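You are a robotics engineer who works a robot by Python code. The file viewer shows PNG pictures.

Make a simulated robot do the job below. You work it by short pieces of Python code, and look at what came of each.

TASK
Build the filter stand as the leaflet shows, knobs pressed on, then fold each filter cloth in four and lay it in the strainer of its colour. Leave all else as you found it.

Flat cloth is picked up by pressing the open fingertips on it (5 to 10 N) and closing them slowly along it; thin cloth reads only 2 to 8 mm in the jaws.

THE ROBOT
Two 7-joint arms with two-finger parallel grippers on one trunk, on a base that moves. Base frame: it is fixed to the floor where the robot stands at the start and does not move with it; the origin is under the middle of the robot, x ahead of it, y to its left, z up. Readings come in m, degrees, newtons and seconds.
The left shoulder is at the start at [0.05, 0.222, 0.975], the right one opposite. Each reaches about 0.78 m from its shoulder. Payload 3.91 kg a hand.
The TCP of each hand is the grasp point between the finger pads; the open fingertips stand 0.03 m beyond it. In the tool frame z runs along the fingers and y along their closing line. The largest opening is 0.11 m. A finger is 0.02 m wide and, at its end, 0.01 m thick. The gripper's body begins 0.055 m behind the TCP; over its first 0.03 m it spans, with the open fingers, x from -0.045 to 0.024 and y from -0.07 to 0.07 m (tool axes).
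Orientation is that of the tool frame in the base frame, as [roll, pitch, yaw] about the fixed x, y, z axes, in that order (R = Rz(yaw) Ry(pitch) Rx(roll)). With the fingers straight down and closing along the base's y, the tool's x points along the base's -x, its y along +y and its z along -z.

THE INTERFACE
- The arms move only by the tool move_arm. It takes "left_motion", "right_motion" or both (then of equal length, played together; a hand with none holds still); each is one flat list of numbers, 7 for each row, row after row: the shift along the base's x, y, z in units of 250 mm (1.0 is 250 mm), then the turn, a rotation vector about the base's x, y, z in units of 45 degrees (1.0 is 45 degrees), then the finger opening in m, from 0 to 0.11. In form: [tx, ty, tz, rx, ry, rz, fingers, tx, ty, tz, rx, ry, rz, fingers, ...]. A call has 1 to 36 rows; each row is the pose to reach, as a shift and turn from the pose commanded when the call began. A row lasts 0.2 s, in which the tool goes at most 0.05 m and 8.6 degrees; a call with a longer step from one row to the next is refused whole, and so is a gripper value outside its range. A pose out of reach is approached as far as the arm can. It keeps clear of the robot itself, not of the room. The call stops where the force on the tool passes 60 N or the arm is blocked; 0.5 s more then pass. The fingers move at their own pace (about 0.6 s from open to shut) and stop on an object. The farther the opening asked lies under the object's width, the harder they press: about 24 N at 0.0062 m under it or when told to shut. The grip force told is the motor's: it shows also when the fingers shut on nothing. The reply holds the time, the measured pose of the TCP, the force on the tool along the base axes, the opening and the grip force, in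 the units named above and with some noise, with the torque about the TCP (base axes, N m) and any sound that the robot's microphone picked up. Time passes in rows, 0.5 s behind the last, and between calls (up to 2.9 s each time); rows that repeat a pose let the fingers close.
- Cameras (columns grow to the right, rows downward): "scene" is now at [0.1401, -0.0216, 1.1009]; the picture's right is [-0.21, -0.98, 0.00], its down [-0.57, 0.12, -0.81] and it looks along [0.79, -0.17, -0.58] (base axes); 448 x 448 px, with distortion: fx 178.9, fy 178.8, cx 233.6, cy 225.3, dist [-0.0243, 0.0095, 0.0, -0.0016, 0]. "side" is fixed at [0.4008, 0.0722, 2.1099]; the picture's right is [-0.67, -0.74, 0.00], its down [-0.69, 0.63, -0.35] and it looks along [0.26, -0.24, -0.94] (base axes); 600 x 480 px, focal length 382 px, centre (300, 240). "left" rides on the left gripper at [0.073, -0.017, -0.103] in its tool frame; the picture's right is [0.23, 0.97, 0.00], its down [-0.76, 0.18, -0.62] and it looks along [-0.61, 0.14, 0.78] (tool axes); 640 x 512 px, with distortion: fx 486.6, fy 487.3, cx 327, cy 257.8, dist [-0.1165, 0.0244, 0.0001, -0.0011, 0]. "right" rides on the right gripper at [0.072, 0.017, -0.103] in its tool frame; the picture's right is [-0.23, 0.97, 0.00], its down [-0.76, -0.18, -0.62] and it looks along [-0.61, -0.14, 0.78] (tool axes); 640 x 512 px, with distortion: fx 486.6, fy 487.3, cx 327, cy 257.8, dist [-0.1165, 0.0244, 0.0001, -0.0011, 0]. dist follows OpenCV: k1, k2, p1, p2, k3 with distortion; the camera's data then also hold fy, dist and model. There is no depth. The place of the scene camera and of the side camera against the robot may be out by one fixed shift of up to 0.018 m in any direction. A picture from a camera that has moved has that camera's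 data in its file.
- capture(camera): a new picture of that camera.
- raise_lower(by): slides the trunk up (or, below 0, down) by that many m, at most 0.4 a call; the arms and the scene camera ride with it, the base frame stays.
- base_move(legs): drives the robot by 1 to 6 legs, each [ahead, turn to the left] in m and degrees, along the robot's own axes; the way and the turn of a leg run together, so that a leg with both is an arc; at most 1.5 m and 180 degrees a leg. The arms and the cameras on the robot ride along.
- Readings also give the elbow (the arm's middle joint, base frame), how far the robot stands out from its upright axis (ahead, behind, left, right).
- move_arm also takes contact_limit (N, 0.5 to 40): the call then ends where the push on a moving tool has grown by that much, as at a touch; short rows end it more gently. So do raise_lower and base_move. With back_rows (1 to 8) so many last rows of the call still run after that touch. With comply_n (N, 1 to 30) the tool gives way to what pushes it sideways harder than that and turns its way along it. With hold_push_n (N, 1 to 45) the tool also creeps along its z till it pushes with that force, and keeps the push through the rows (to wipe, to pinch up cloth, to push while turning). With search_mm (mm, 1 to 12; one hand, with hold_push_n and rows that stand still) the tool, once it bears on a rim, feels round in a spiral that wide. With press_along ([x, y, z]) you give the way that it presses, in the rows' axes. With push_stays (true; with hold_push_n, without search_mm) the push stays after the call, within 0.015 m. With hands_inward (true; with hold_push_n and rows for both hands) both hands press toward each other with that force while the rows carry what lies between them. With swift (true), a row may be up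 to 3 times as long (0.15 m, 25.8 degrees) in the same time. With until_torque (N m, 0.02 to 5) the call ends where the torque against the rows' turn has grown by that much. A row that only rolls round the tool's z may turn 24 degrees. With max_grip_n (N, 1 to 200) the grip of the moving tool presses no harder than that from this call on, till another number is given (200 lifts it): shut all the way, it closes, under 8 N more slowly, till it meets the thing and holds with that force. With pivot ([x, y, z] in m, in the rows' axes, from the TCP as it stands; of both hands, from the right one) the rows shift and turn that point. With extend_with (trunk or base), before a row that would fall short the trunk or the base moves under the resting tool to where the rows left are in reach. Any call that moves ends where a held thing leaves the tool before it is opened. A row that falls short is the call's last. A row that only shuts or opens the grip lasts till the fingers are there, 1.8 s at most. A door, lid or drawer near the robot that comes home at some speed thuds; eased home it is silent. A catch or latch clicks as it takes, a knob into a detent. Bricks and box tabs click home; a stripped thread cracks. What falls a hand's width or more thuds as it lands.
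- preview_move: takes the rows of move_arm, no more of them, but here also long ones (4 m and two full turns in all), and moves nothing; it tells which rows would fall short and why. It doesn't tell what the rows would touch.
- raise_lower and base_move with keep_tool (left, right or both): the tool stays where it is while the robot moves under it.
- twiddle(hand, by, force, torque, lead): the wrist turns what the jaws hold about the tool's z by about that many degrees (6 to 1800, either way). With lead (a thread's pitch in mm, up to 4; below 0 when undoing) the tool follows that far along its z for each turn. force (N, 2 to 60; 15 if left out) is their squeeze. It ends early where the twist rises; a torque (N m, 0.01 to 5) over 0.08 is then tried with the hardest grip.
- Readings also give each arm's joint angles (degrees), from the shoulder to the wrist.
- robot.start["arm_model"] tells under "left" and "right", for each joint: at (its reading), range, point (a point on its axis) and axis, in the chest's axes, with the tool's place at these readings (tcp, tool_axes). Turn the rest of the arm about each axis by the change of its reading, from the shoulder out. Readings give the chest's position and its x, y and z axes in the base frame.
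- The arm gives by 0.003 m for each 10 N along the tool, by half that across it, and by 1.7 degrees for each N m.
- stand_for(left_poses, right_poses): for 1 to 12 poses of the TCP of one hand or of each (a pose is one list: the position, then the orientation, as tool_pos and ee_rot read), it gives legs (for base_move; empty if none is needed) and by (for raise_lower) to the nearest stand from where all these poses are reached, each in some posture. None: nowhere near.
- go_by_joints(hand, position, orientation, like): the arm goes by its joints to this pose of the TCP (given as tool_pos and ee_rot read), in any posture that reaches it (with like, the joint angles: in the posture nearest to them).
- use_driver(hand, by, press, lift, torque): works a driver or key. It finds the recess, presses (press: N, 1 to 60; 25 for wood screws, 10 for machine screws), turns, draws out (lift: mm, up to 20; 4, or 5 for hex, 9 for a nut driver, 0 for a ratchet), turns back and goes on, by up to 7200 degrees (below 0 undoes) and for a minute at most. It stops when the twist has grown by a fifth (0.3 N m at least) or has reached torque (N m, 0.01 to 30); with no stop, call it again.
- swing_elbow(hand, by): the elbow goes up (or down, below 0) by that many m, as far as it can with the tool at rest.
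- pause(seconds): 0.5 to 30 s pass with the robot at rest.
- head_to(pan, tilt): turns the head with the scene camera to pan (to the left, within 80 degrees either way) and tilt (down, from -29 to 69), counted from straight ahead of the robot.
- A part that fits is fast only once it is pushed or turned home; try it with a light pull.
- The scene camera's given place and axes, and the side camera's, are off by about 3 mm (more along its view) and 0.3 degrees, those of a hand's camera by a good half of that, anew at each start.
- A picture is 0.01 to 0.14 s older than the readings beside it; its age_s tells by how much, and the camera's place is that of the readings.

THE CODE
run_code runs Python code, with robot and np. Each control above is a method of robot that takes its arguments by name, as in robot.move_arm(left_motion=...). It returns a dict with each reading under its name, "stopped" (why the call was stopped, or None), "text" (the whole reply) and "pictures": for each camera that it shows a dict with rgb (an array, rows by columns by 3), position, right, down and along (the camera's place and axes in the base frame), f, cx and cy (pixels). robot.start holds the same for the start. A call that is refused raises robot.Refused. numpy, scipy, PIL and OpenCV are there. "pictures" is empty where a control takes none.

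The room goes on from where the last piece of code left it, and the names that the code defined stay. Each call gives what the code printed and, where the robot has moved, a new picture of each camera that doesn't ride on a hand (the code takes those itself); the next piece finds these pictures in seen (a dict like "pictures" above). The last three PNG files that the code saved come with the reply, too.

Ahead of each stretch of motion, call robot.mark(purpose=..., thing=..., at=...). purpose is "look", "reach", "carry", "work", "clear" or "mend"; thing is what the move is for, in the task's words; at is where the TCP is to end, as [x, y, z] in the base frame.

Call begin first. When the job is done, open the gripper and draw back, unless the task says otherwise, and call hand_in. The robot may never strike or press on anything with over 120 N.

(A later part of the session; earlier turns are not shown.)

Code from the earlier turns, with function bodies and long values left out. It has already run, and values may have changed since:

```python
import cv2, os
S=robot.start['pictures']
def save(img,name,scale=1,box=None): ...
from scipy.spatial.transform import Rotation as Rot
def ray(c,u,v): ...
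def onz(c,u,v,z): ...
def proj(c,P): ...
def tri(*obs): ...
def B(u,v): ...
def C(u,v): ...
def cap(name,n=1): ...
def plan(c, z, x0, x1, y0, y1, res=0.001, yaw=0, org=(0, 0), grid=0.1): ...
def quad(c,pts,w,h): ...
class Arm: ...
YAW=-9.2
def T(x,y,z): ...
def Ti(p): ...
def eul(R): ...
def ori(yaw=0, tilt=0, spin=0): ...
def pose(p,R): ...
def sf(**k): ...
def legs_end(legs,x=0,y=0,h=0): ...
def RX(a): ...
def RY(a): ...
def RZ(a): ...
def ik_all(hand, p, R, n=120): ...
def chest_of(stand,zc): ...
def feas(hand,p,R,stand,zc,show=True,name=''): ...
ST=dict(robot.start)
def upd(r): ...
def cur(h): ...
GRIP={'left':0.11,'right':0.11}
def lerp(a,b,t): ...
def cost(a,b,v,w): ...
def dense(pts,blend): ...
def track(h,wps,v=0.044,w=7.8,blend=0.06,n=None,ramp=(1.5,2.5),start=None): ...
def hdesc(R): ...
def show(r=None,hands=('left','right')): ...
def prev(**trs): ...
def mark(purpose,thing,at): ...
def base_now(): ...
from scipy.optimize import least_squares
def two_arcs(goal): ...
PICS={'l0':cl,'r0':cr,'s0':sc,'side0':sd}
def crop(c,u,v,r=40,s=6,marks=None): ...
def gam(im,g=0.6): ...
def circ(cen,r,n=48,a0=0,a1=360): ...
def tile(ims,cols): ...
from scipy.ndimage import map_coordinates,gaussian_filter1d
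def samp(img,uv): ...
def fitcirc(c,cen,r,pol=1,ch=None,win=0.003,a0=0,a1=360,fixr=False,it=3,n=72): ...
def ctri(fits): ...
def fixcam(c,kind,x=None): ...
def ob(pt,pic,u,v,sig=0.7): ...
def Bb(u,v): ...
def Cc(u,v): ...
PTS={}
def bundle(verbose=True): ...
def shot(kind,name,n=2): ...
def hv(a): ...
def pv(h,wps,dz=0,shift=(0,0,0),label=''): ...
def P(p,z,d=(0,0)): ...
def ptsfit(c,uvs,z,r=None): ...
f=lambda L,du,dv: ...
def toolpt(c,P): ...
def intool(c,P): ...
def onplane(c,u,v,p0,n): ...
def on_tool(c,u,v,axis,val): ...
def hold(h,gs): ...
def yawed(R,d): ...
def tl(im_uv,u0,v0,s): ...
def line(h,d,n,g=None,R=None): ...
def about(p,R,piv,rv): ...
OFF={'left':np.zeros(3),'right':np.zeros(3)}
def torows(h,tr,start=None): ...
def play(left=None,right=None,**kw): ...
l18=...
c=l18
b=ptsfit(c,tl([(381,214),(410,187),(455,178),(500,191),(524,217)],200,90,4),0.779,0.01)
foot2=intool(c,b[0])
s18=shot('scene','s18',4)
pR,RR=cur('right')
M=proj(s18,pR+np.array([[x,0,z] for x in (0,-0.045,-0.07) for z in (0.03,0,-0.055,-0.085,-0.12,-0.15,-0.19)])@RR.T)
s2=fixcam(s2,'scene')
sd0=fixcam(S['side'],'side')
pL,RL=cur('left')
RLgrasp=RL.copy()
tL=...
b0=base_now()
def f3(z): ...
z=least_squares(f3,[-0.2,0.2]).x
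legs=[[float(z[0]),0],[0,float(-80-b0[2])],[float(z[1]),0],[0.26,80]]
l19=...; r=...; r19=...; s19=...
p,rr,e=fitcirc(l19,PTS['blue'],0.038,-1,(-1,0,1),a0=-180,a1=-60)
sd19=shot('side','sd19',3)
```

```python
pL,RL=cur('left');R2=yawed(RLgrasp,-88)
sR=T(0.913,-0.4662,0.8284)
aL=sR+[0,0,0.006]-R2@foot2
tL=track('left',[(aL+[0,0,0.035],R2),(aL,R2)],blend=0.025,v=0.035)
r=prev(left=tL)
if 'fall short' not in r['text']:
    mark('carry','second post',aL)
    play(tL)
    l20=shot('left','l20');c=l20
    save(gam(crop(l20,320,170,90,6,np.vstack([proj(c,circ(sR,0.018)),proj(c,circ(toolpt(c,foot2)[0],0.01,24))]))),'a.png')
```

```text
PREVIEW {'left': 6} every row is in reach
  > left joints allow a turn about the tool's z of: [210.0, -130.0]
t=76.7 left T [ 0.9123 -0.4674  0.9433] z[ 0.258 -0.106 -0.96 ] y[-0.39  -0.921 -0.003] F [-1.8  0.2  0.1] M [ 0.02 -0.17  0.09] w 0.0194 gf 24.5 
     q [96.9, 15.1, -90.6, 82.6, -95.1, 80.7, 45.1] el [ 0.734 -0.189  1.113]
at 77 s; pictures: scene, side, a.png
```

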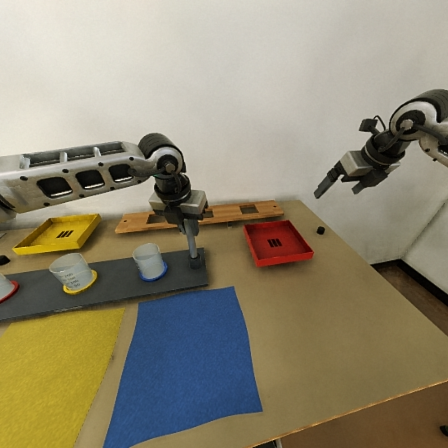

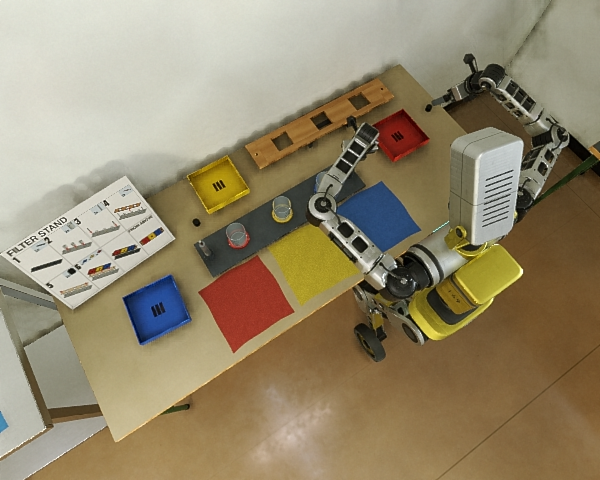

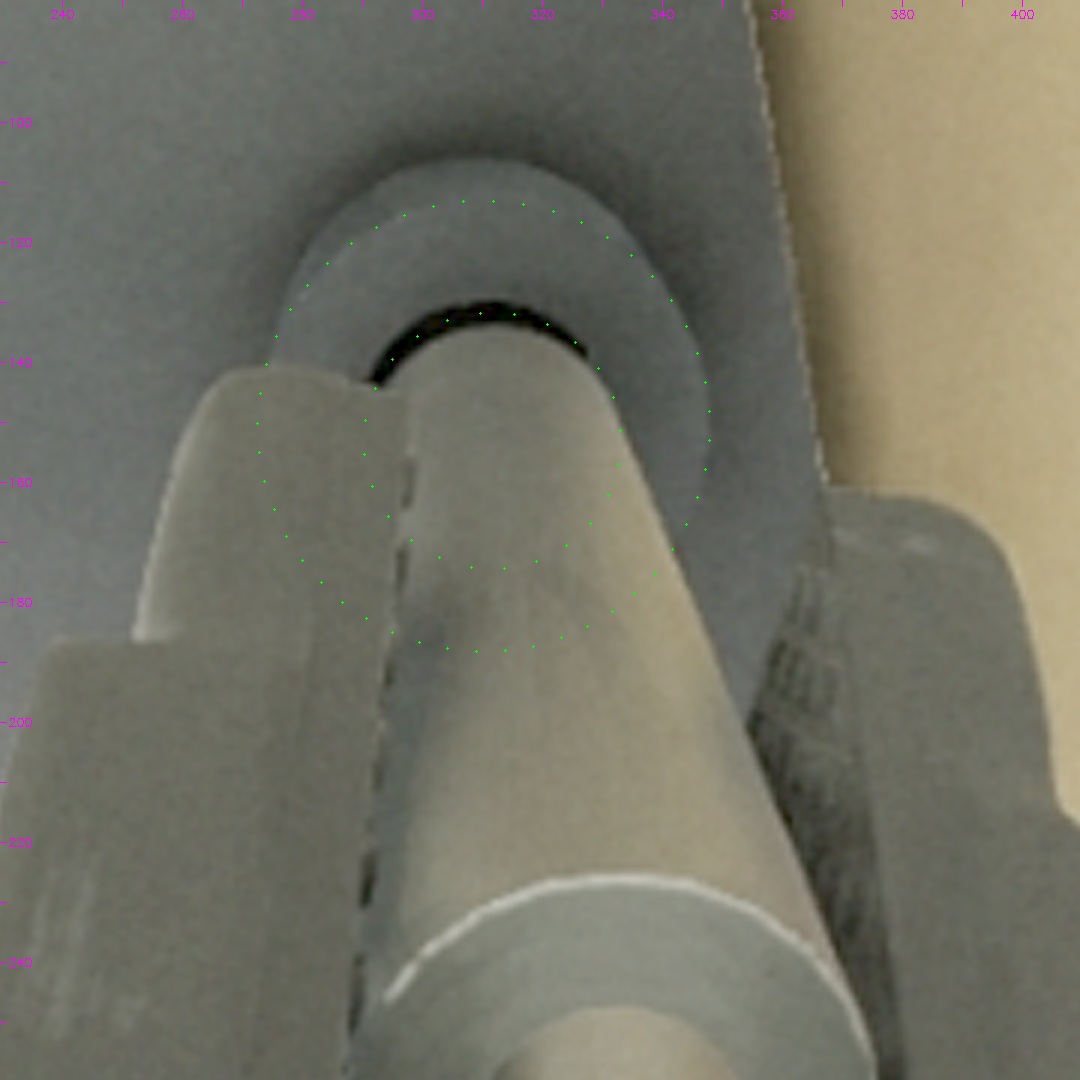

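```python
c=l20;zf=toolpt(c,foot2)[0][2]
ph=ptsfit(c,tl([(369,382),(410,328),(490,301),(545,315),(587,346)],230,80,6),0.8284,0.0103);print('hole',Ti(ph[0]),ph[1:])
pf=ptsfit(c,tl([(383,387),(430,340),(490,323),(550,335),(587,360)],230,80,6),zf,0.01);print('foot',Ti(pf[0]),pf[1:])
psh=ptsfit(c,tl([(384,998),(480,910),(620,873),(760,910),(850,1005)],230,80,6),zf+0.127,0.0099);print('shoulder',Ti(psh[0]),psh[1:])
d=ph[0]-pf[0];d[2]=0;lean=Ti(psh[0]-pf[0])[:2]/0.127;print(Ti(d),np.degrees(lean))
pL,RL=cur('left')
p2_,R2=about(pL,RL,pf[0],(np.degrees(lean[1])*0.6,-np.degrees(lean[0])*0.6,0));p2_=p2_+d
if np.linalg.norm(d)<0.002 and np.abs(np.degrees(lean)).max()<1.2:
    tL=[(p2_+[0,0,-x],R2,0.0) for x in (0.002,0.005,0.008,0.013,0.018,0.023,0.028,0.033,0.037,0.040,0.043,0.046)]
    mark('carry','second post',tL[-3][0])
    play(tL,contact_limit=10)
    l21=shot('left','l21');print('foot z',toolpt(l21,foot2)[0][2])
    save(gam(crop(l21,320,200,130,4)),'a.png')
```

```text
hole [ 0.9128 -0.4666  0.8284] (0.0103, np.float64(5.486206509228153e-05))
foot [ 0.9123 -0.4668  0.8344] (0.01, np.float64(5.174551063906463e-05))
shoulder [ 0.911  -0.4671  0.9614] (0.0099, np.float64(3.923563935101168e-05))
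[0.0005 0.0002 0.    ] [-0.5768 -0.1377]
  > left joints allow a turn about the tool's z of: [210.0, -130.0]
t=79.3 left T [ 0.9135 -0.4669  0.9026] z[ 0.252 -0.103 -0.962] y[-0.39  -0.921 -0.003] F [-1.6  0.   9.3] M [0.22 0.07 0.14] w 0.0194 gf 24.1 
     q [93.0, 15.1, -92.9, 82.5, -98.2, 77.2, 45.6] el [ 0.736 -0.19   1.093]
foot z 0.793697791333376
at 79 s; pictures: scene, side, a.png
```

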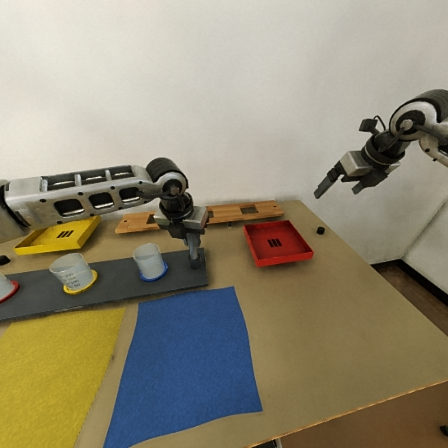

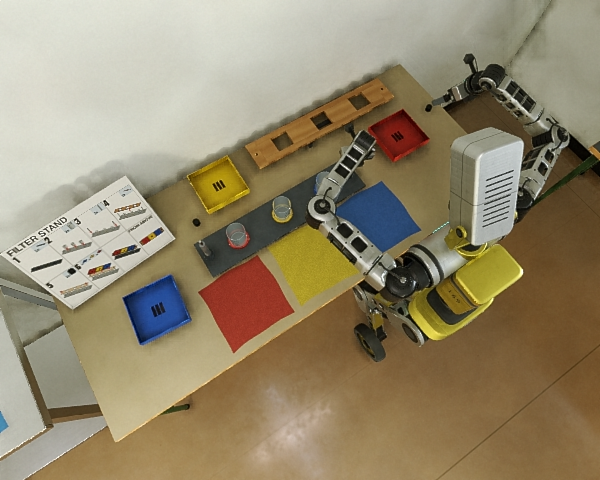

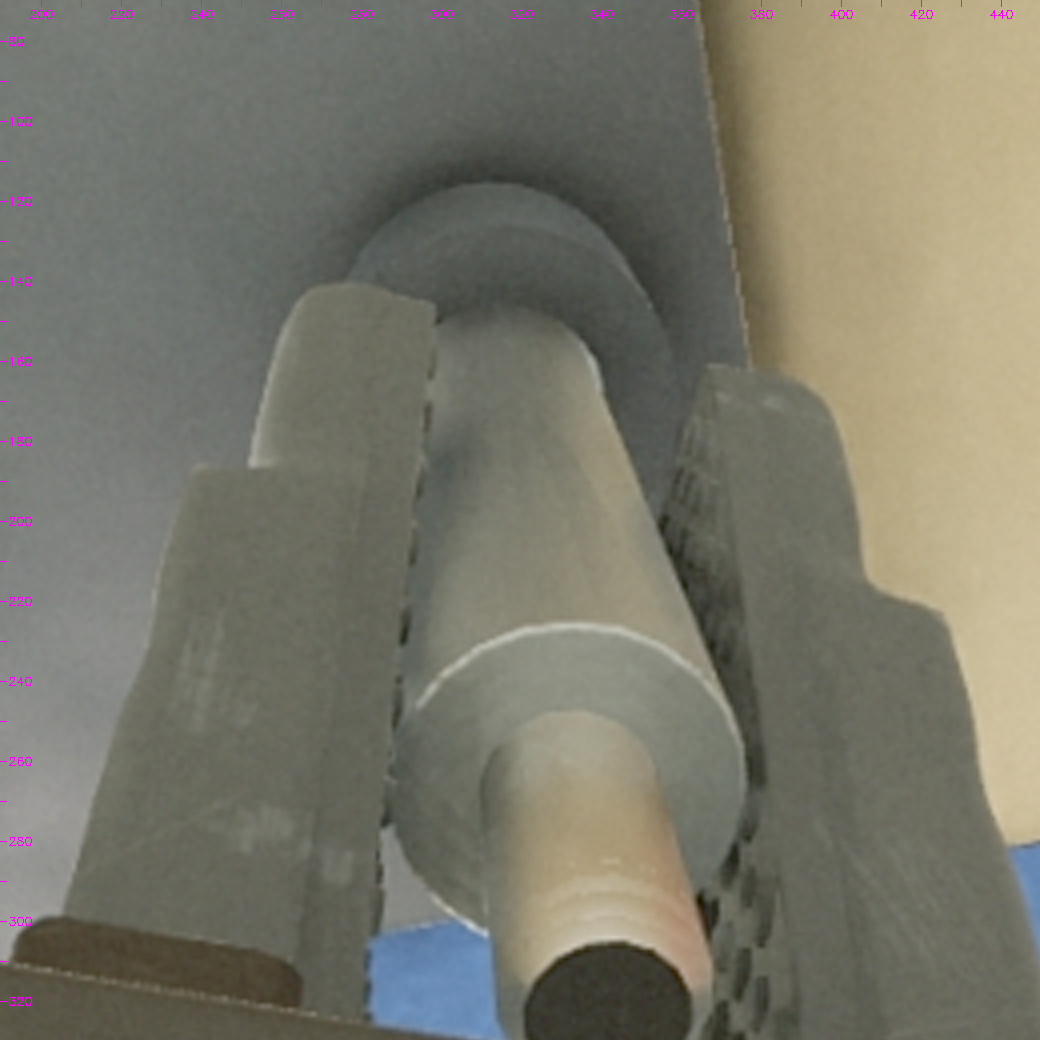

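```python
OFF['left']=np.array([0,0,-0.004])
SH_YAW=np.degrees(np.arctan2(-(1.182-1.169),0.616));print(SH_YAW)
for dz in (0,-0.05,-0.08,-0.1,-0.13):
  for tilt in (50,54):
    Rg=ori(SH_YAW,tilt,180);Rp=ori(0,tilt,180)
    gl=T(1.161,-0.237,0.82);gr=T(1.150,-0.787,0.82)
    pv('left',[(cur('left')[0]+[0,0,0.1+dz],cur('left')[1]),(gl-0.06*Rg[:,2],Rg),(gl,Rg),(gl+T(-0.02,0,0.08),Rg),(T(1.05,-0.1,0.99),Rp),(T(0.894,0.122,0.99),Rp),(T(0.894,0.122,0.94),Rp)],dz,label=(dz,tilt))
    pv('right',[(gr-0.06*Rg[:,2],Rg),(gr,Rg),(gr+T(-0.02,0,0.08),Rg),(T(1.05,-0.65,0.99),Rp),(T(0.894,-0.433,0.99),Rp),(T(0.894,-0.433,0.94),Rp)],dz,label=(dz,tilt))
```

```text
-1.20898471572097
(0, 50) left every row is in reach
(0, 50) right right hand would fall short: row 5, 6 (row 5: the arm would meet the other arm; short by 0.136 m and 0.0 degrees; the last pose is in reach with the trunk moved by 0.1 m; with extend_with the robot looks for a place from which the rows are in reach)
(0, 54) left every row is in reach
(0, 54) right right hand would fall short: row 5, 6 (row 5: the arm would meet the other arm; short by 0.135 m and 0.0 degrees; the last pose is in reach with the trunk moved by 0.1 m; with extend_with the robot looks for a place from which the rows are in reach)
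(-0.05, 50) left every row is in reach
(-0.05, 50) right right hand would fall short: row 5, 6 (row 5: the arm would meet the other arm; short by 0.131 m and 0.0 degrees; the last pose is in reach with the trunk moved by -0.15 m; with extend_with the robot looks for a place from which the rows are in reach)
(-0.05, 54) left every row is in reach
(-0.05, 54) right right hand would fall short: row 5, 6 (row 5: the arm would meet the other arm; short by 0.134 m and 0.0 degrees; the last pose is in reach with the trunk moved by -0.15 m; with extend_with the robot looks for a place from which the rows are in reach)
(-0.08, 50) left every row is in reach
(-0.08, 50) right right hand would fall short: row 5, 6 (row 5: the arm would meet the other arm; short by 0.116 m and 0.0 degrees; the last pose is in reach with the trunk moved by -0.1 m; with extend_with the robot looks for a place from which the rows are in reach)
(-0.08, 54) left every row is in reach
(-0.08, 54) right right hand would fall short: row 5, 6 (row 5: the arm would meet the other arm; short by 0.121 m and 0.0 degrees; the last pose is in reach with the trunk moved by -0.1 m; with extend_with the robot looks for a place from which the rows are in reach)
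(-0.1, 50) left every row is in reach
(-0.1, 50) right right hand would fall short: row 5, 6 (row 5: the arm would meet the other arm; short by 0.095 m and 0.0 degrees; the last pose is in reach with the trunk moved by -0.1 m; with extend_with the robot looks for a place from which the rows are in reach)
(-0.1, 54) left every row is in reach
(-0.1, 54) right right hand would fall short: row 5, 6 (row 5: the arm would meet the other arm; short by 0.102 m and 0.0 degrees; the last pose is in reach with the trunk moved by -0.1 m; with extend_with the robot looks for a place from which the rows are in reach)
(-0.13, 50) left every row is in reach
(-0.13, 50) right right hand would fall short: row 6 (row 6: the arm would meet the other arm; short by 0.034 m and 0.0 degrees; the last pose is in reach with the trunk moved by -0.05 m; with extend_with the robot looks for a place from which the rows are in reach)
(-0.13, 54) left every row is in reach
(-0.13, 54) right right hand would fall short: row 6 (row 6: the arm would meet the other arm; short by 0.037 m and 0.0 degrees; the last pose is in reach with the trunk moved by -0.05 m; with extend_with the robot looks for a place from which the rows are in reach)
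at 79 s; pictures: scene, side
```

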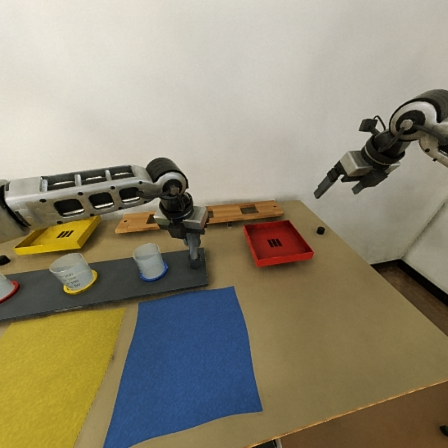

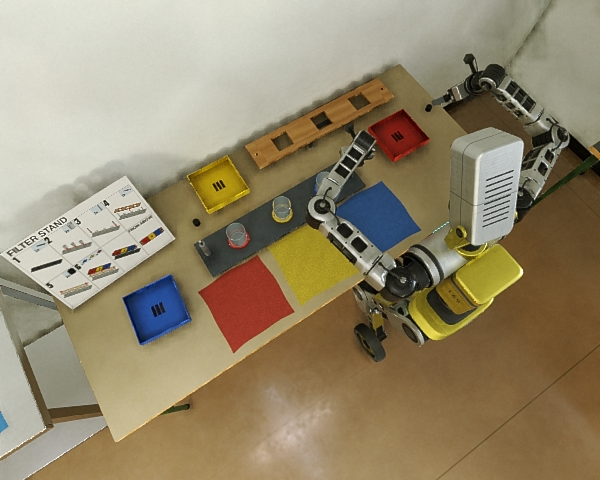

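```python
pL,RL=cur('left');pR,RR=cur('right')
Rg=ori(SH_YAW,53,180)
gl=T(1.161,-0.237,0.82);gr=T(1.150,-0.787,0.82)
preL=gl-0.06*Rg[:,2]+[0,0,0.005];preR=gr-0.06*Rg[:,2]+[0,0,0.005]
GRIP['left']=0.045
tL=[(pL,RL,0.045)]+track('left',[(pL+T(-0.01,0.005,0.10),RL),(T(1.0,-0.32,1.0),ori(-8,38,180),0.11),(preL+[0,0,0.06],Rg,0.11)],blend=[0.04,0.08])
tR=track('right',[(preR+[0,0,0.06],Rg,0.11)],n=len(tL))
r=prev(left=tL,right=tR)
if 'fall short' not in r['text']:
    mark('reach','shelf',preL)
    play(tL,tR)
    l22=shot('left','l22');r22=shot('right','r22')
    if ST['left_elbow'][2]>1.0 and ST['right_elbow'][2]>0.98:
        r=upd(robot.raise_lower(by=-0.06));show(r);print(Ti(ST['chest position']))
    l23=shot('left','l23');r23=shot('right','r23')
    save(np.vstack([np.hstack([l22['rgb'],r22['rgb']]),np.hstack([l23['rgb'],r23['rgb']])]),'a.png',1.25)
```

```text
PREVIEW {'left': 13, 'right': 13} every row is in reach
  > left joints allow a turn about the tool's z of: [240.0, -160.0]
  > right joints allow a turn about the tool's z of: [170.0, -220.0]
t=82.5 left T [ 1.1124 -0.2352  0.9197] z[ 0.796 -0.018 -0.605] y[-0.025 -1.    -0.003] F [ 0.9 -0.4  0.7] M [0.17 0.03 0.16] w 0.1085 gf 0.0 
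     q [86.6, 32.9, -92.4, 63.4, -126.3, 41.7, 46.6] el [ 0.703 -0.103  1.061]
t=82.5 right T [ 1.1027 -0.7858  0.9205] z[ 0.799 -0.02  -0.6  ] y[-0.024 -1.     0.001] F [ 1.8 -1.5  1.1] M [0.21 0.12 0.14] w 0.1096 gf 0.1 
     q [70.6, 39.4, -62.2, 65.2, -134.1, 48.8, 30.3] el [ 0.676 -0.867  1.006]
t=83.8 left T [ 1.1128 -0.2353  0.8612] z[ 0.796 -0.018 -0.605] y[-0.025 -1.    -0.003] F [ 0.5 -1.3 -0.9] M [ 0.18 -0.15  0.16] w 0.1085 gf 0.0 
     q [86.8, 32.7, -92.9, 63.2, -126.1, 41.4, 46.7] el [ 0.705 -0.104  1.003]
t=83.8 right T [ 1.1024 -0.7862  0.8611] z[ 0.8   -0.021 -0.599] y[-0.026 -1.     0.001] F [ 2.1 -1.9  0. ] M [0.16 0.11 0.2 ] w 0.1096 gf 0.1 
     q [71.3, 39.7, -63.8, 65.2, -133.5, 48.0, 31.1] el [ 0.677 -0.869  0.95 ]
[ 0.3945 -0.471   1.019 ]
at 84 s; pictures: scene, side, a.png
```

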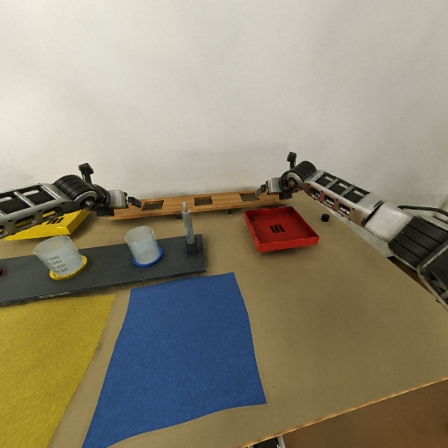

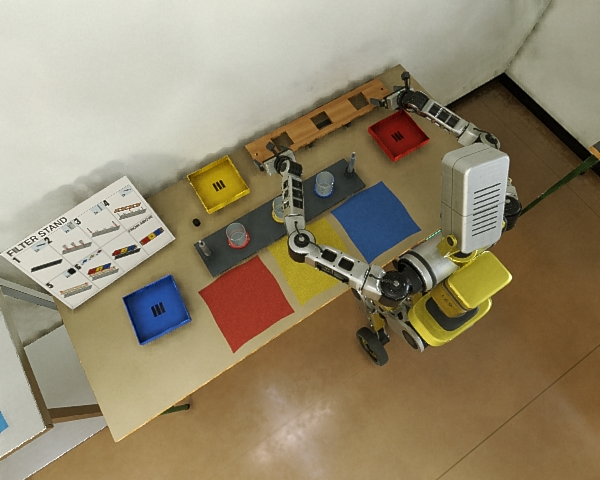

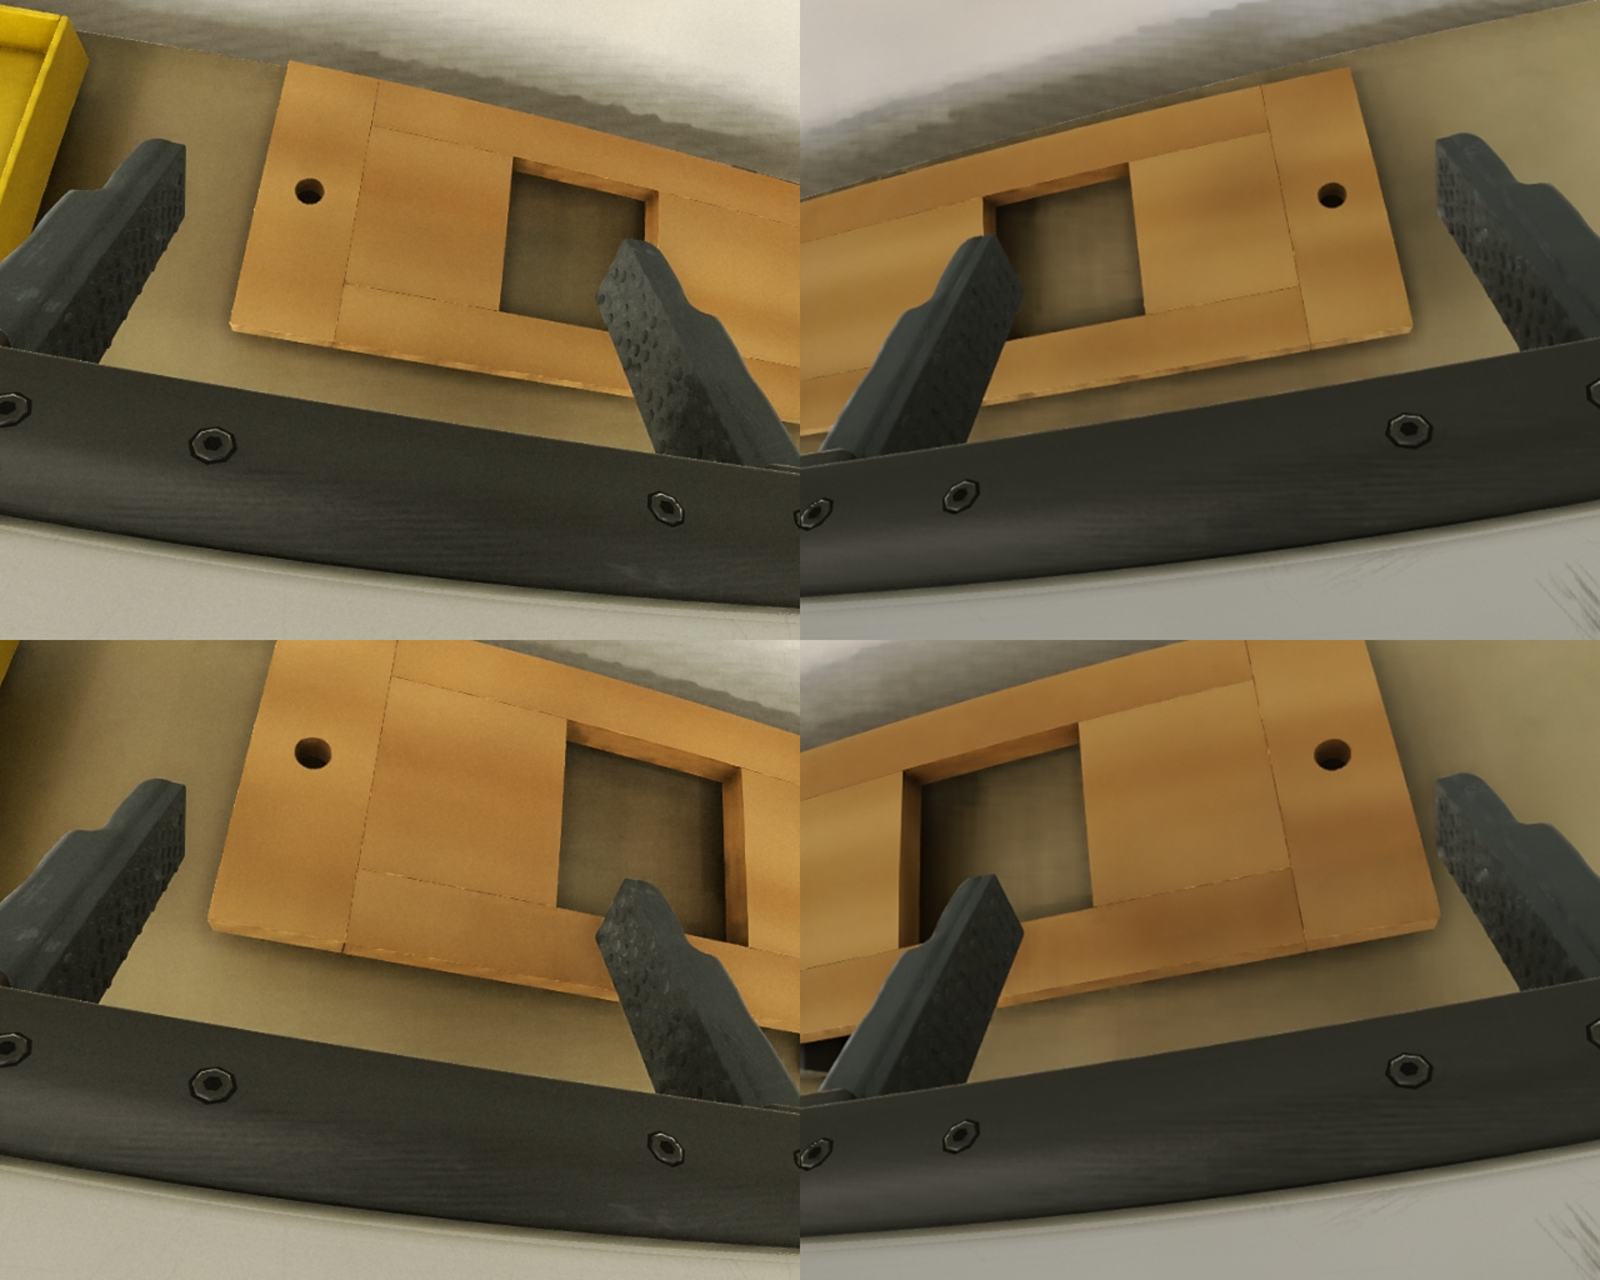

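```python
def m(u,v,du=0,dv=0): return ((u-du+.5)/1.25-.5,(v-dv+.5)/1.25-.5)
def refine(c,u,v,w=4):
    g=cv2.cvtColor(np.ascontiguousarray(c['rgb']),cv2.COLOR_RGB2GRAY);p=np.float32([[[u,v]]])
    cv2.cornerSubPix(g,p,(w,w),(-1,-1),(3,30,0.01));return p[0,0] if np.hypot(*(p[0,0]-[u,v]))<2 else np.array([u,v])
for n,a,b in [('L win FL',(l22,*m(513,157)),(l23,*m(567,720,0,640))),('L win FR',(l22,*m(658,191)),(l23,*m(742,767,0,640))),('L win NL',(l22,*m(499,310)),(l23,*m(557,906,0,640))),('L NL',(l22,*m(230,322)),(l23,*m(208,917,0,640))),('L pin',(l22,*m(310,191)),(l23,*m(313,753,0,640))),
  ('R win FR',(r22,*m(1129,163,800)),(r23,*m(1079,722,800,640))),('R win FL',(r22,*m(982,197,800)),(r23,*m(902,771,800,640))),('R win NR',(r22,*m(1146,314,800)),(r23,*m(1094,906,800,640))),('R NR',(r22,*m(1413,325,800)),(r23,*m(1440,918,800,640))),('R pin',(r22,*m(1332,196,800)),(r23,*m(1332,754,800,640)))]:
    p,e=tri(a,b);print(n,Ti(p),e,Ti(onz(*b,0.811)))
print(Ti(onz(l22,*m(288,61),0.811)),Ti(onz(r22,*m(1350,68,800),0.811)))
save(np.hstack([plan(l23,0.811,1.10,1.25,-0.37,-0.17,0.00025,yaw=YAW,grid=0.02),plan(r23,0.811,1.10,1.25,-0.86,-0.66,0.00025,yaw=YAW,grid=0.02)]),'a.png')
# the pads as the cameras see them
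for c,uv in ((l23,[(148,116),(148,171),(502,192),(478,238)]),(r23,[(154,188),(178,235),(509,112),(510,169)])):
    print([on_tool(c,u,v,2,0.03).round(4) for u,v in uv])
```

```text
L win FL [ 1.2193 -0.2912  0.8065] [0.0001 0.0001] [ 1.2156 -0.2892  0.811 ]
L win FR [ 1.2162 -0.3623  0.8093] [0. 0.] [ 1.2148 -0.3608  0.811 ]
L win NL [ 1.147  -0.2895  0.8072] [0. 0.] [ 1.1454 -0.288   0.811 ]
L NL [ 1.1251 -0.1841  0.8078] [0.0001 0.0001] [ 1.1241 -0.1846  0.811 ]
L pin [ 1.1846 -0.2054  0.8072] [0.0003 0.0003] [ 1.1821 -0.2054  0.811 ]
R win FR [ 1.2041 -0.7454  0.8081] [0.0003 0.0003] [ 1.2018 -0.7466  0.811 ]
R win FL [ 1.208  -0.672   0.8055] [0.0001 0.0001] [ 1.2034 -0.6761  0.811 ]
R win NR [ 1.134  -0.7435  0.8079] [0.0002 0.0002] [ 1.1328 -0.7447  0.811 ]
R NR [ 1.1087 -0.8468  0.8022] [0. 0.] [ 1.1064 -0.8445  0.811 ]
R pin [ 1.1658 -0.827   0.8103] [0.0001 0.0001] [ 1.1654 -0.8267  0.811 ]
[ 1.2419 -0.1867  0.811 ] [ 1.2226 -0.8481  0.811 ]
[array([ 0.0084, -0.0553,  0.03  ]), array([-0.0098, -0.055 ,  0.03  ]), array([0.0079, 0.0551, 0.03  ]), array([-0.0108,  0.0549,  0.03  ])]
[array([ 0.0066, -0.0561,  0.03  ]), array([-0.0127, -0.0561,  0.03  ]), array([0.007 , 0.0562, 0.03  ]), array([-0.0123,  0.0562,  0.03  ])]
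at 84 s; pictures: a.png
```

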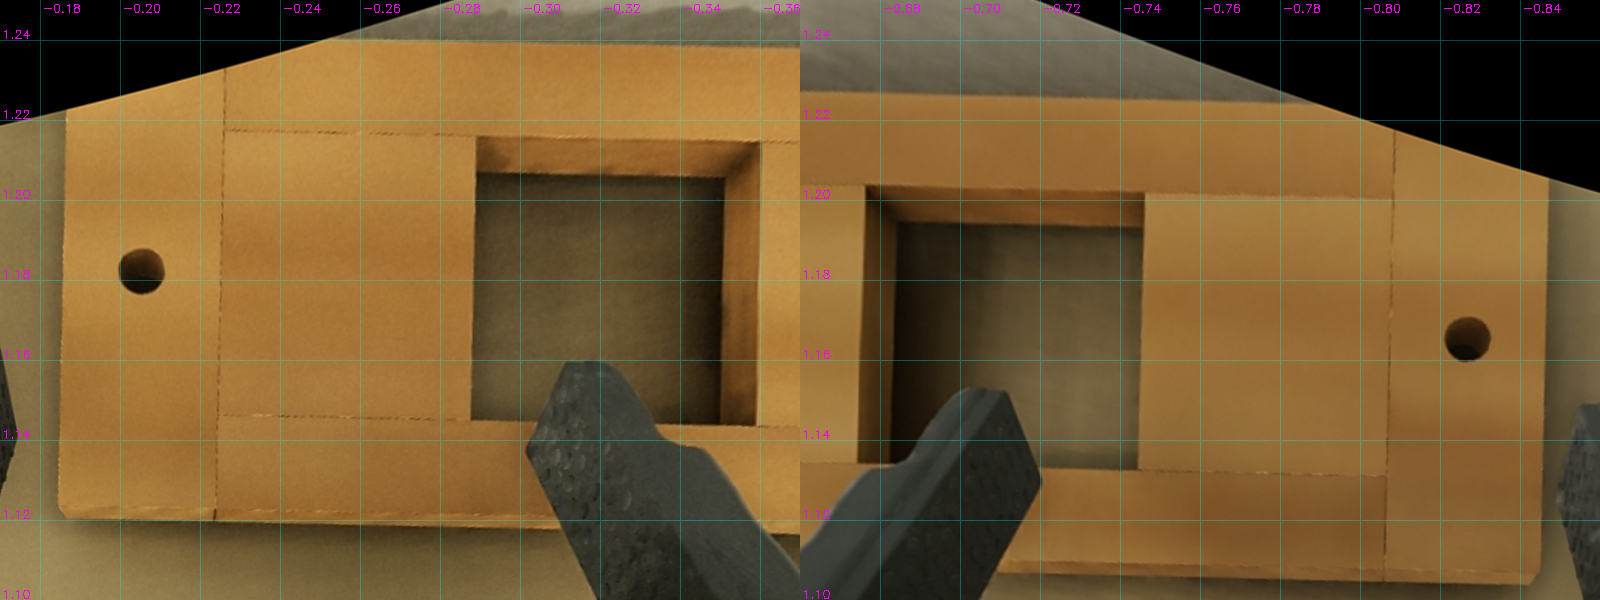

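```python
def edge(c,A,Bp,win=0.003,n=25,ch=None,pol=0):
    # refine a straight edge between two table-frame points (same z); gives the two refined ends
    img=c['rgb'].astype(float);img=img.mean(2) if ch is None else img@np.array(ch,float)
    A=T(*A);Bp=T(*Bp);d=(Bp-A)/np.linalg.norm(Bp-A);nn=np.array([-d[1],d[0],0]);s=np.linspace(0,1,n);t=np.linspace(-win,win,81)
    Pp=A+s[:,None,None]*(Bp-A)+t[None,:,None]*nn
    pr=samp(img,proj(c,Pp.reshape(-1,3)).reshape(n,len(t),2));g=gaussian_filter1d(pr,3,axis=1,order=1);g=np.abs(g) if pol==0 else pol*g
    o=t[g.argmax(1)];f=least_squares(lambda x:x[0]+x[1]*s-o,[np.median(o),0],loss='cauchy',f_scale=0.0002)
    return Ti(A+f.x[0]*nn),Ti(Bp+(f.x[0]+f.x[1])*nn),np.median(np.abs(f.fun))
for n,a,b in [('Lw FL',('l22',*m(513,157)),('l23',*m(567,720,0,640))),('Lw NL',('l22',*m(499,310)),('l23',*m(557,906,0,640))),('Rw FR',('r22',*m(1129,163,800)),('r23',*m(1079,722,800,640))),('Rw NR',('r22',*m(1146,314,800)),('r23',*m(1094,906,800,640)))]:
    ob(n,*a,0.7);ob(n,*b,0.7)
ob('blu FL','l19',120,180.5,1.0);ob('blu FR','l19',458,114,1.0);ob('yel FR','l19',86,198,1.0)
ob('blu FL','r8',*m(1047,402,800),1.0);ob('blu FR','r8',*m(1434,338,800),1.0)
bundle(False);print({n:Ti(PTS[n]) for n in ('red','yel','blue','sL','sR','Lw FL','Lw NL','Rw FR','Rw NR')})
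l23=fixcam(l23,'left');r23=fixcam(r23,'right');r19=fixcam(r19,'right');s19=fixcam(s19,'scene')
for c,uv in ((l23,[(148,116),(148,171),(502,192),(478,238)]),(r23,[(154,188),(178,235),(509,112),(510,169)])):
    print([on_tool(c,u,v,2,0.028).round(4) for u,v in uv])
zs=0.8075
print('L end',edge(l23,(1.14,-0.1845,zs),(1.21,-0.186,zs),ch=(1,0,-1)));print('L win',edge(l23,(1.152,-0.2895,zs),(1.20,-0.2905,zs),ch=(1,0,-1)))
print('R end',edge(r23,(1.125,-0.846,zs),(1.195,-0.848,zs),ch=(1,0,-1)));print('R win',edge(r23,(1.14,-0.743,zs),(1.19,-0.744,zs),ch=(1,0,-1)))
print('L near',edge(l23,(1.147,-0.291,zs),(1.147,-0.298,zs),ch=(1,0,-1)));print('R near',edge(r23,(1.135,-0.725,zs),(1.135,-0.74,zs),ch=(1,0,-1)))
print('red strainer',[Ti(tri((r19,*m(*a,800)),(s19,(b[0]+.5)/3-.5,(b[1]+.5)/3-.5))[0]) for a,b in (((822,81),(727,675)),((1114,7),(866,660)),((1172,337),(941,757)))])
```

```text
scene [12.7  2.1 -4.2] [-0.06 -0.1   0.01]
side [15.1 -0.7 -4.1] [0.08 0.3  0.11]
left [ 0.9 -0.8  0.5] [ 0.06 -0.1   0.09]
right [-0.9  0.  -1.5] [-0.17  0.09 -0.08]
table 0.7789199258646897 rms 0.4455269358662082
{'red': array([0.9142, 0.0334, 0.8   ]), 'yel': array([ 0.9136, -0.1566,  0.8   ]), 'blue': array([ 0.9129, -0.3466,  0.8   ]), 'sL': array([0.9146, 0.1535, 0.8282]), 'sR': array([ 0.9126, -0.4666,  0.8282]), 'Lw FL': array([ 1.219 , -0.2913,  0.8074]), 'Lw NL': array([ 1.1466, -0.2895,  0.8086]), 'Rw FR': array([ 1.2052, -0.7444,  0.8095]), 'Rw NR': array([ 1.1348, -0.7428,  0.8101])}
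[array([ 0.0097, -0.0544,  0.028 ]), array([-0.0083, -0.0542,  0.028 ]), array([0.009 , 0.0547, 0.028 ]), array([-0.0095,  0.0544,  0.028 ])]
[array([ 0.0094, -0.0561,  0.028 ]), array([-0.0096, -0.056 ,  0.028 ]), array([0.0098, 0.0545, 0.028 ]), array([-0.0092,  0.0546,  0.028 ])]
L end (array([ 1.14  , -0.1842,  0.8075]), array([ 1.21  , -0.1857,  0.8075]), np.float64(7.077823129070557e-05))
L win (array([ 1.152 , -0.2896,  0.8075]), array([ 1.2   , -0.2907,  0.8075]), np.float64(6.551323060964521e-06))
R end (array([ 1.125 , -0.8456,  0.8075]), array([ 1.195 , -0.847 ,  0.8075]), np.float64(2.3611831644482976e-05))
R win (array([ 1.14  , -0.7418,  0.8075]), array([ 1.19  , -0.7431,  0.8075]), np.float64(3.6463297946812655e-05))
L near (array([ 1.1467, -0.291 ,  0.8075]), array([ 1.1464, -0.298 ,  0.8075]), np.float64(3.956558520943937e-05))
R near (array([ 1.1361, -0.725 ,  0.8075]), array([ 1.1357, -0.74  ,  0.8075]), np.float64(2.8399024412468707e-05))
red strainer [array([ 1.0361, -0.6435,  0.8273]), array([ 1.0287, -0.8213,  0.8298]), array([ 0.8541, -0.8174,  0.8294])]
at 84 s; pictures: none, as the robot has not moved
```

```python
Rg=ori(-1.25,52,180)
gl=T(1.163,-0.2371,0.815);gr=T(1.152,-0.7949,0.815)
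ax=Rg[:,2]
t1L=track('left',[(gl-0.04*ax,Rg,0.11)],n=3);t1R=track('right',[(gr-0.04*ax,Rg,0.11)],n=3)
tL=t1L+[(gl-d*ax,Rg,0.11) for d in (0.032,0.024,0.016,0.008,0)];tR=t1R+[(gr-d*ax,Rg,0.11) for d in (0.032,0.024,0.016,0.008,0)]
r=prev(left=tL,right=tR)
if 'fall short' not in r['text']:
    mark('reach','shelf',gl)
    play(tL,tR,contact_limit=6);print(Ti(ST['chest position']))
    l24=shot('left','l24');r24=shot('right','r24')
    save(np.hstack([l24['rgb'],r24['rgb']]),'a.png',1.25)
```

```text
PREVIEW {'left': 8, 'right': 8} every row is in reach
  > left joints allow a turn about the tool's z of: [200.0, -150.0]
  > right joints allow a turn about the tool's z of: [170.0, -180.0]
t=87.1 left T [ 1.1626 -0.2377  0.8136] z[ 0.789 -0.017 -0.614] y[-0.018 -1.     0.004] F [ 1.  -0.8 -0.3] M [ 0.19 -0.08  0.3 ] w 0.1085 gf 0.0 
     q [80.9, 16.1, -89.3, 30.2, -112.4, 31.7, 25.1] el [ 0.732 -0.184  0.973]
t=87.1 right T [ 1.1518 -0.7945  0.8145] z[ 0.784 -0.011 -0.621] y[-0.017 -1.    -0.003] F [ 1.2 -1.8  0.3] M [0.32 0.13 0.08] w 0.1096 gf 0.0 
     q [73.8, 24.7, -62.9, 32.8, -122.4, 36.9, 10.1] el [ 0.715 -0.8    0.95 ]
[ 0.3946 -0.471   1.0189]
at 87 s; pictures: scene, side, a.png
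```

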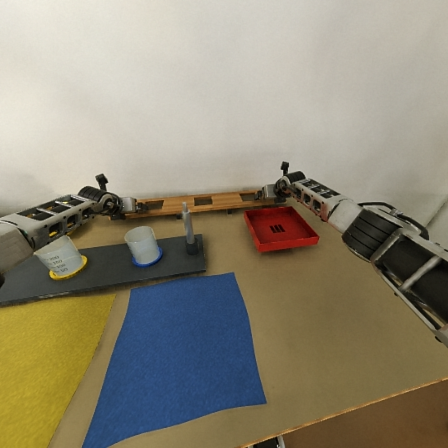

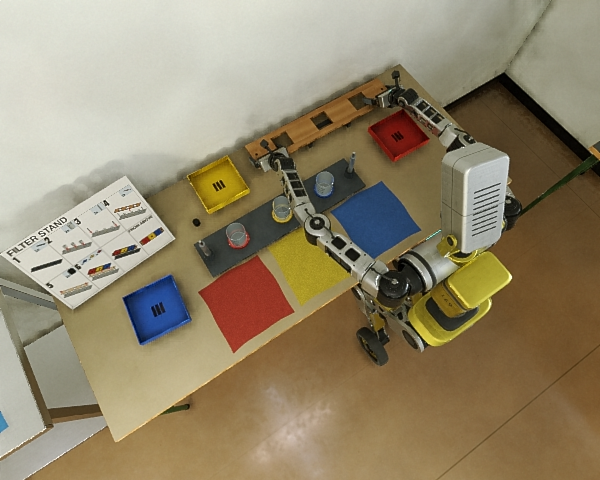

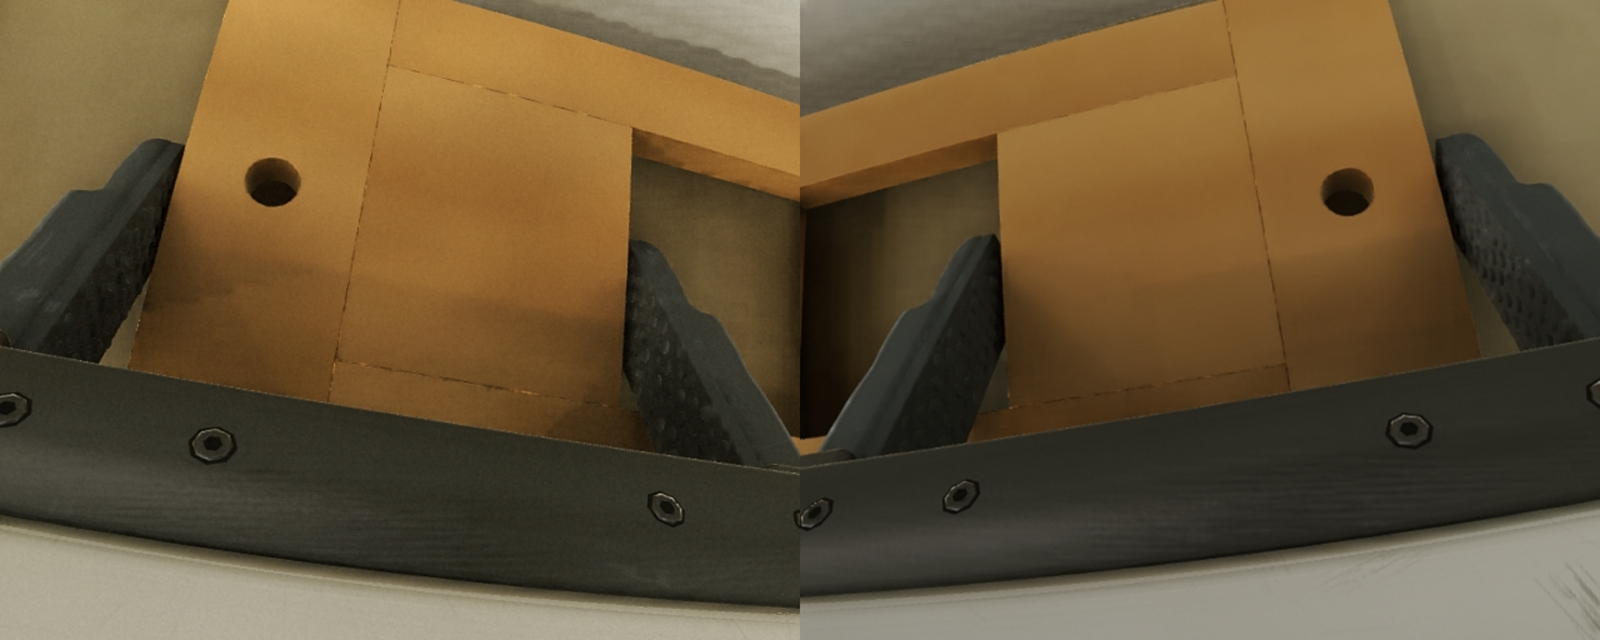

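```python
mark('reach','shelf',cur('left')[0])
play(hold('left',[0.104,0.100,0.094]),hold('right',[0.104,0.100,0.094]),max_grip_n=200)
l25=shot('left','l25');r25=shot('right','r25')
HL={}
for h,c,uv in (('left',l25,m(272,182)),('right',r25,m(1347,192,800))):
    p,rr,e=fitcirc(c,onz(c,*uv,0.809),0.0058,1,(1,0,0),win=0.001);HL[h]=intool(c,p);print(h,Ti(p),rr,e,HL[h])
print(np.linalg.norm(toolpt(l25,HL['left'])-toolpt(r25,HL['right'])))
save(np.hstack([l25['rgb'],r25['rgb']]),'a.png',1.25)
```

```text
> left joints allow a turn about the tool's z of: [200.0, -150.0]
  > right joints allow a turn about the tool's z of: [170.0, -180.0]
t=88.0 left T [ 1.1627 -0.2373  0.8136] z[ 0.789 -0.015 -0.614] y[-0.016 -1.     0.003] F [ 0.7 -0.6  0.1] M [ 0.14 -0.09  0.29] w 0.1039 gf 24.1 
     q [81.0, 16.1, -89.3, 30.2, -112.4, 31.7, 25.1] el [ 0.732 -0.184  0.973]
t=88.0 right T [ 1.1518 -0.7949  0.8143] z[ 0.784 -0.01  -0.621] y[-0.015 -1.    -0.003] F [ 1.2 -1.8  0.2] M [0.32 0.17 0.1 ] w 0.104 gf 23.5 
     q [73.8, 24.7, -63.0, 32.9, -122.5, 36.9, 10.2] el [ 0.715 -0.801  0.95 ]
left [ 1.184  -0.2058  0.809 ] 0.005912937063368928 6.490869286585835e-05 [ 0.0092 -0.0318  0.0192]
right [ 1.1694 -0.8264  0.809 ] 0.005759416878193478 4.593206677439795e-05 [0.0071 0.0313 0.0174]
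0.6207864042488938
at 88 s; pictures: scene, side, a.png
```

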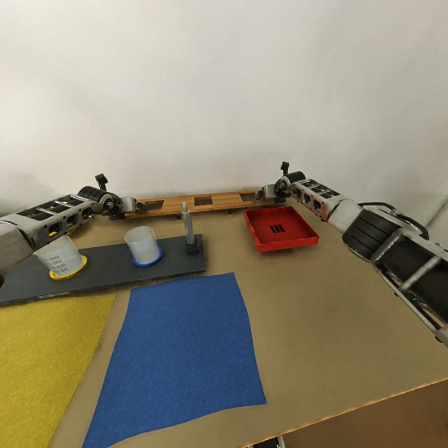

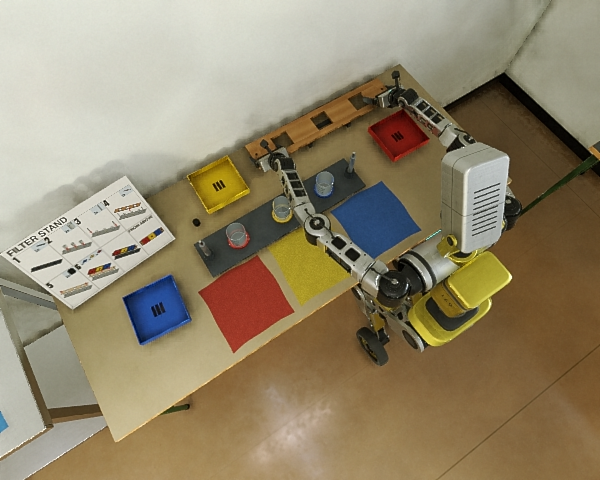

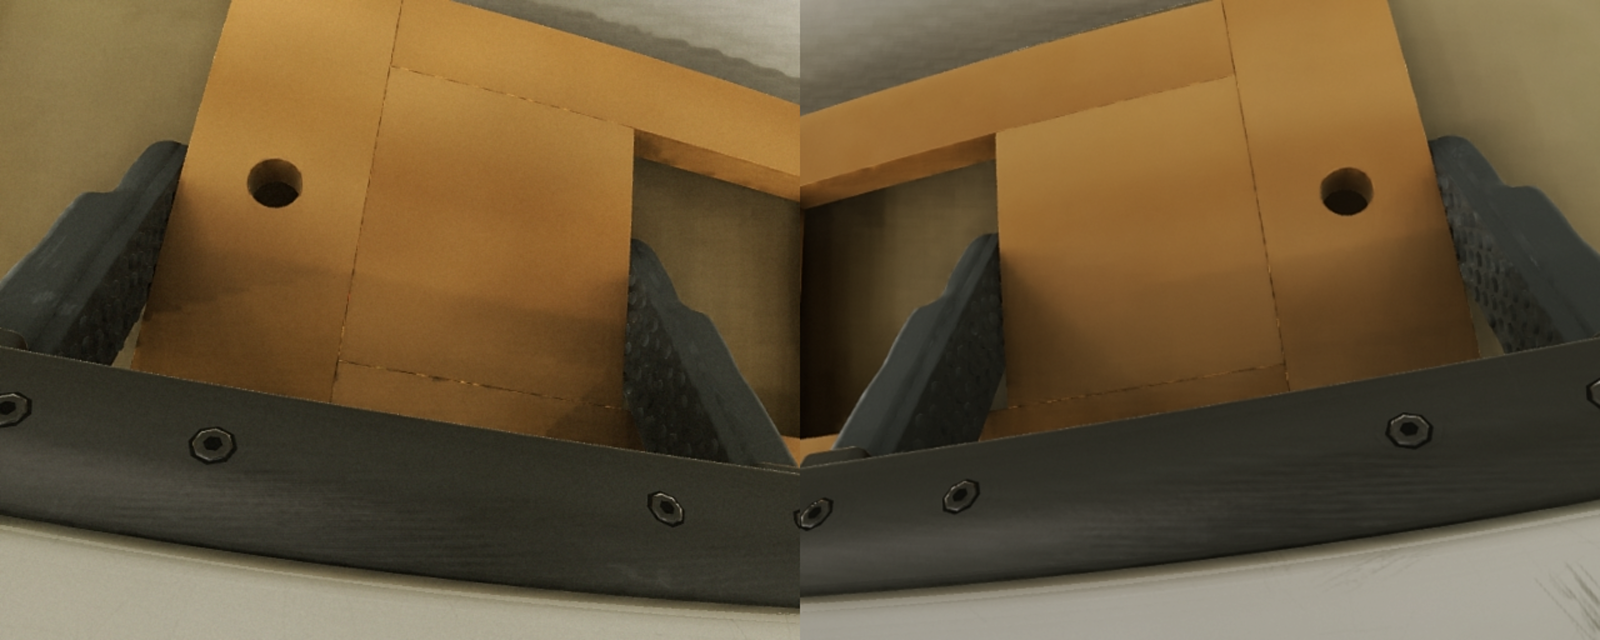

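```python
def holes(): return {h:cur(h)[0]+cur(h)[1]@HL[h] for h in HL}
def rigid(path,c0):
    # path: list of (centre, rotation, _) of the carried body; gives both hands' tracks
    out={}
    for h in ('left','right'):
        p,R=cur(h);out[h]=[(c+Q@(p-c0),Q@R,GRIP[h]) for c,Q,_ in path]
    return out
def align(src,dst):
    a=src['left']-src['right'];b=dst['left']-dst['right']
    Q=Rot.align_vectors([b/np.linalg.norm(b)],[a/np.linalg.norm(a)])[0].as_matrix()
    return (src['left']+src['right'])/2,(dst['left']+dst['right'])/2,Q
PIN={'left':T(0.9137,0.1532,0.946),'right':T(0.9128,-0.4668,0.946)}
c0,c1,Q=align(holes(),{h:PIN[h]+[0,0,0.019] for h in PIN})
I3=np.eye(3)
path=track('left',[(c0+T(-0.008,0,0.05),I3),(c0+T(-0.07,0.03,0.175),I3),(c1+T(0.0,0,0.03),Q),(c1,Q)],v=0.036,blend=[0.03,0.08,0.025],start=(c0,I3,0),ramp=(3,3))
tr=rigid(path,c0)
r=prev(**tr)
if 'fall short' not in r['text']:
    mark('carry','shelf',tr['left'][-1][0])
    play(tr['left'],tr['right'])
    l26=shot('left','l26');r26=shot('right','r26')
    save(np.hstack([l26['rgb'],r26['rgb']]),'a.png',1.25)
    save(np.hstack([gam(crop(l26,219,146,40,9)),gam(crop(r26,437,153,40,9))]),'b.png')
```

```text
PREVIEW {'left': 20, 'right': 20} every row is in reach
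  > left joints allow a turn about the tool's z of: [150.0, -180.0]
  > right joints allow a turn about the tool's z of: [110.0, -280.0]
t=92.6 left T [0.8928 0.1215 0.9688] z[ 0.791 -0.002 -0.612] y[-0.001 -1.     0.003] F [ 0.4 -2.2 -1.8] M [0.11 0.08 0.08] w 0.1039 gf 23.7 
     q [98.0, 88.6, -85.3, 78.1, -81.1, 51.2, -13.9] el [0.469 0.049 1.024]
t=92.6 right T [ 0.8952 -0.4358  0.9704] z[ 0.783 -0.008 -0.623] y[-0.008 -1.     0.003] F [ 2.6 -0.2 -2. ] M [0.39 0.23 0.05] w 0.1039 gf 23.3 
     q [94.9, 9.2, -81.7, 101.1, -135.4, 97.6, 85.8] el [ 0.741 -0.72   1.047]
at 93 s; pictures: scene, side, a.png, b.png
```

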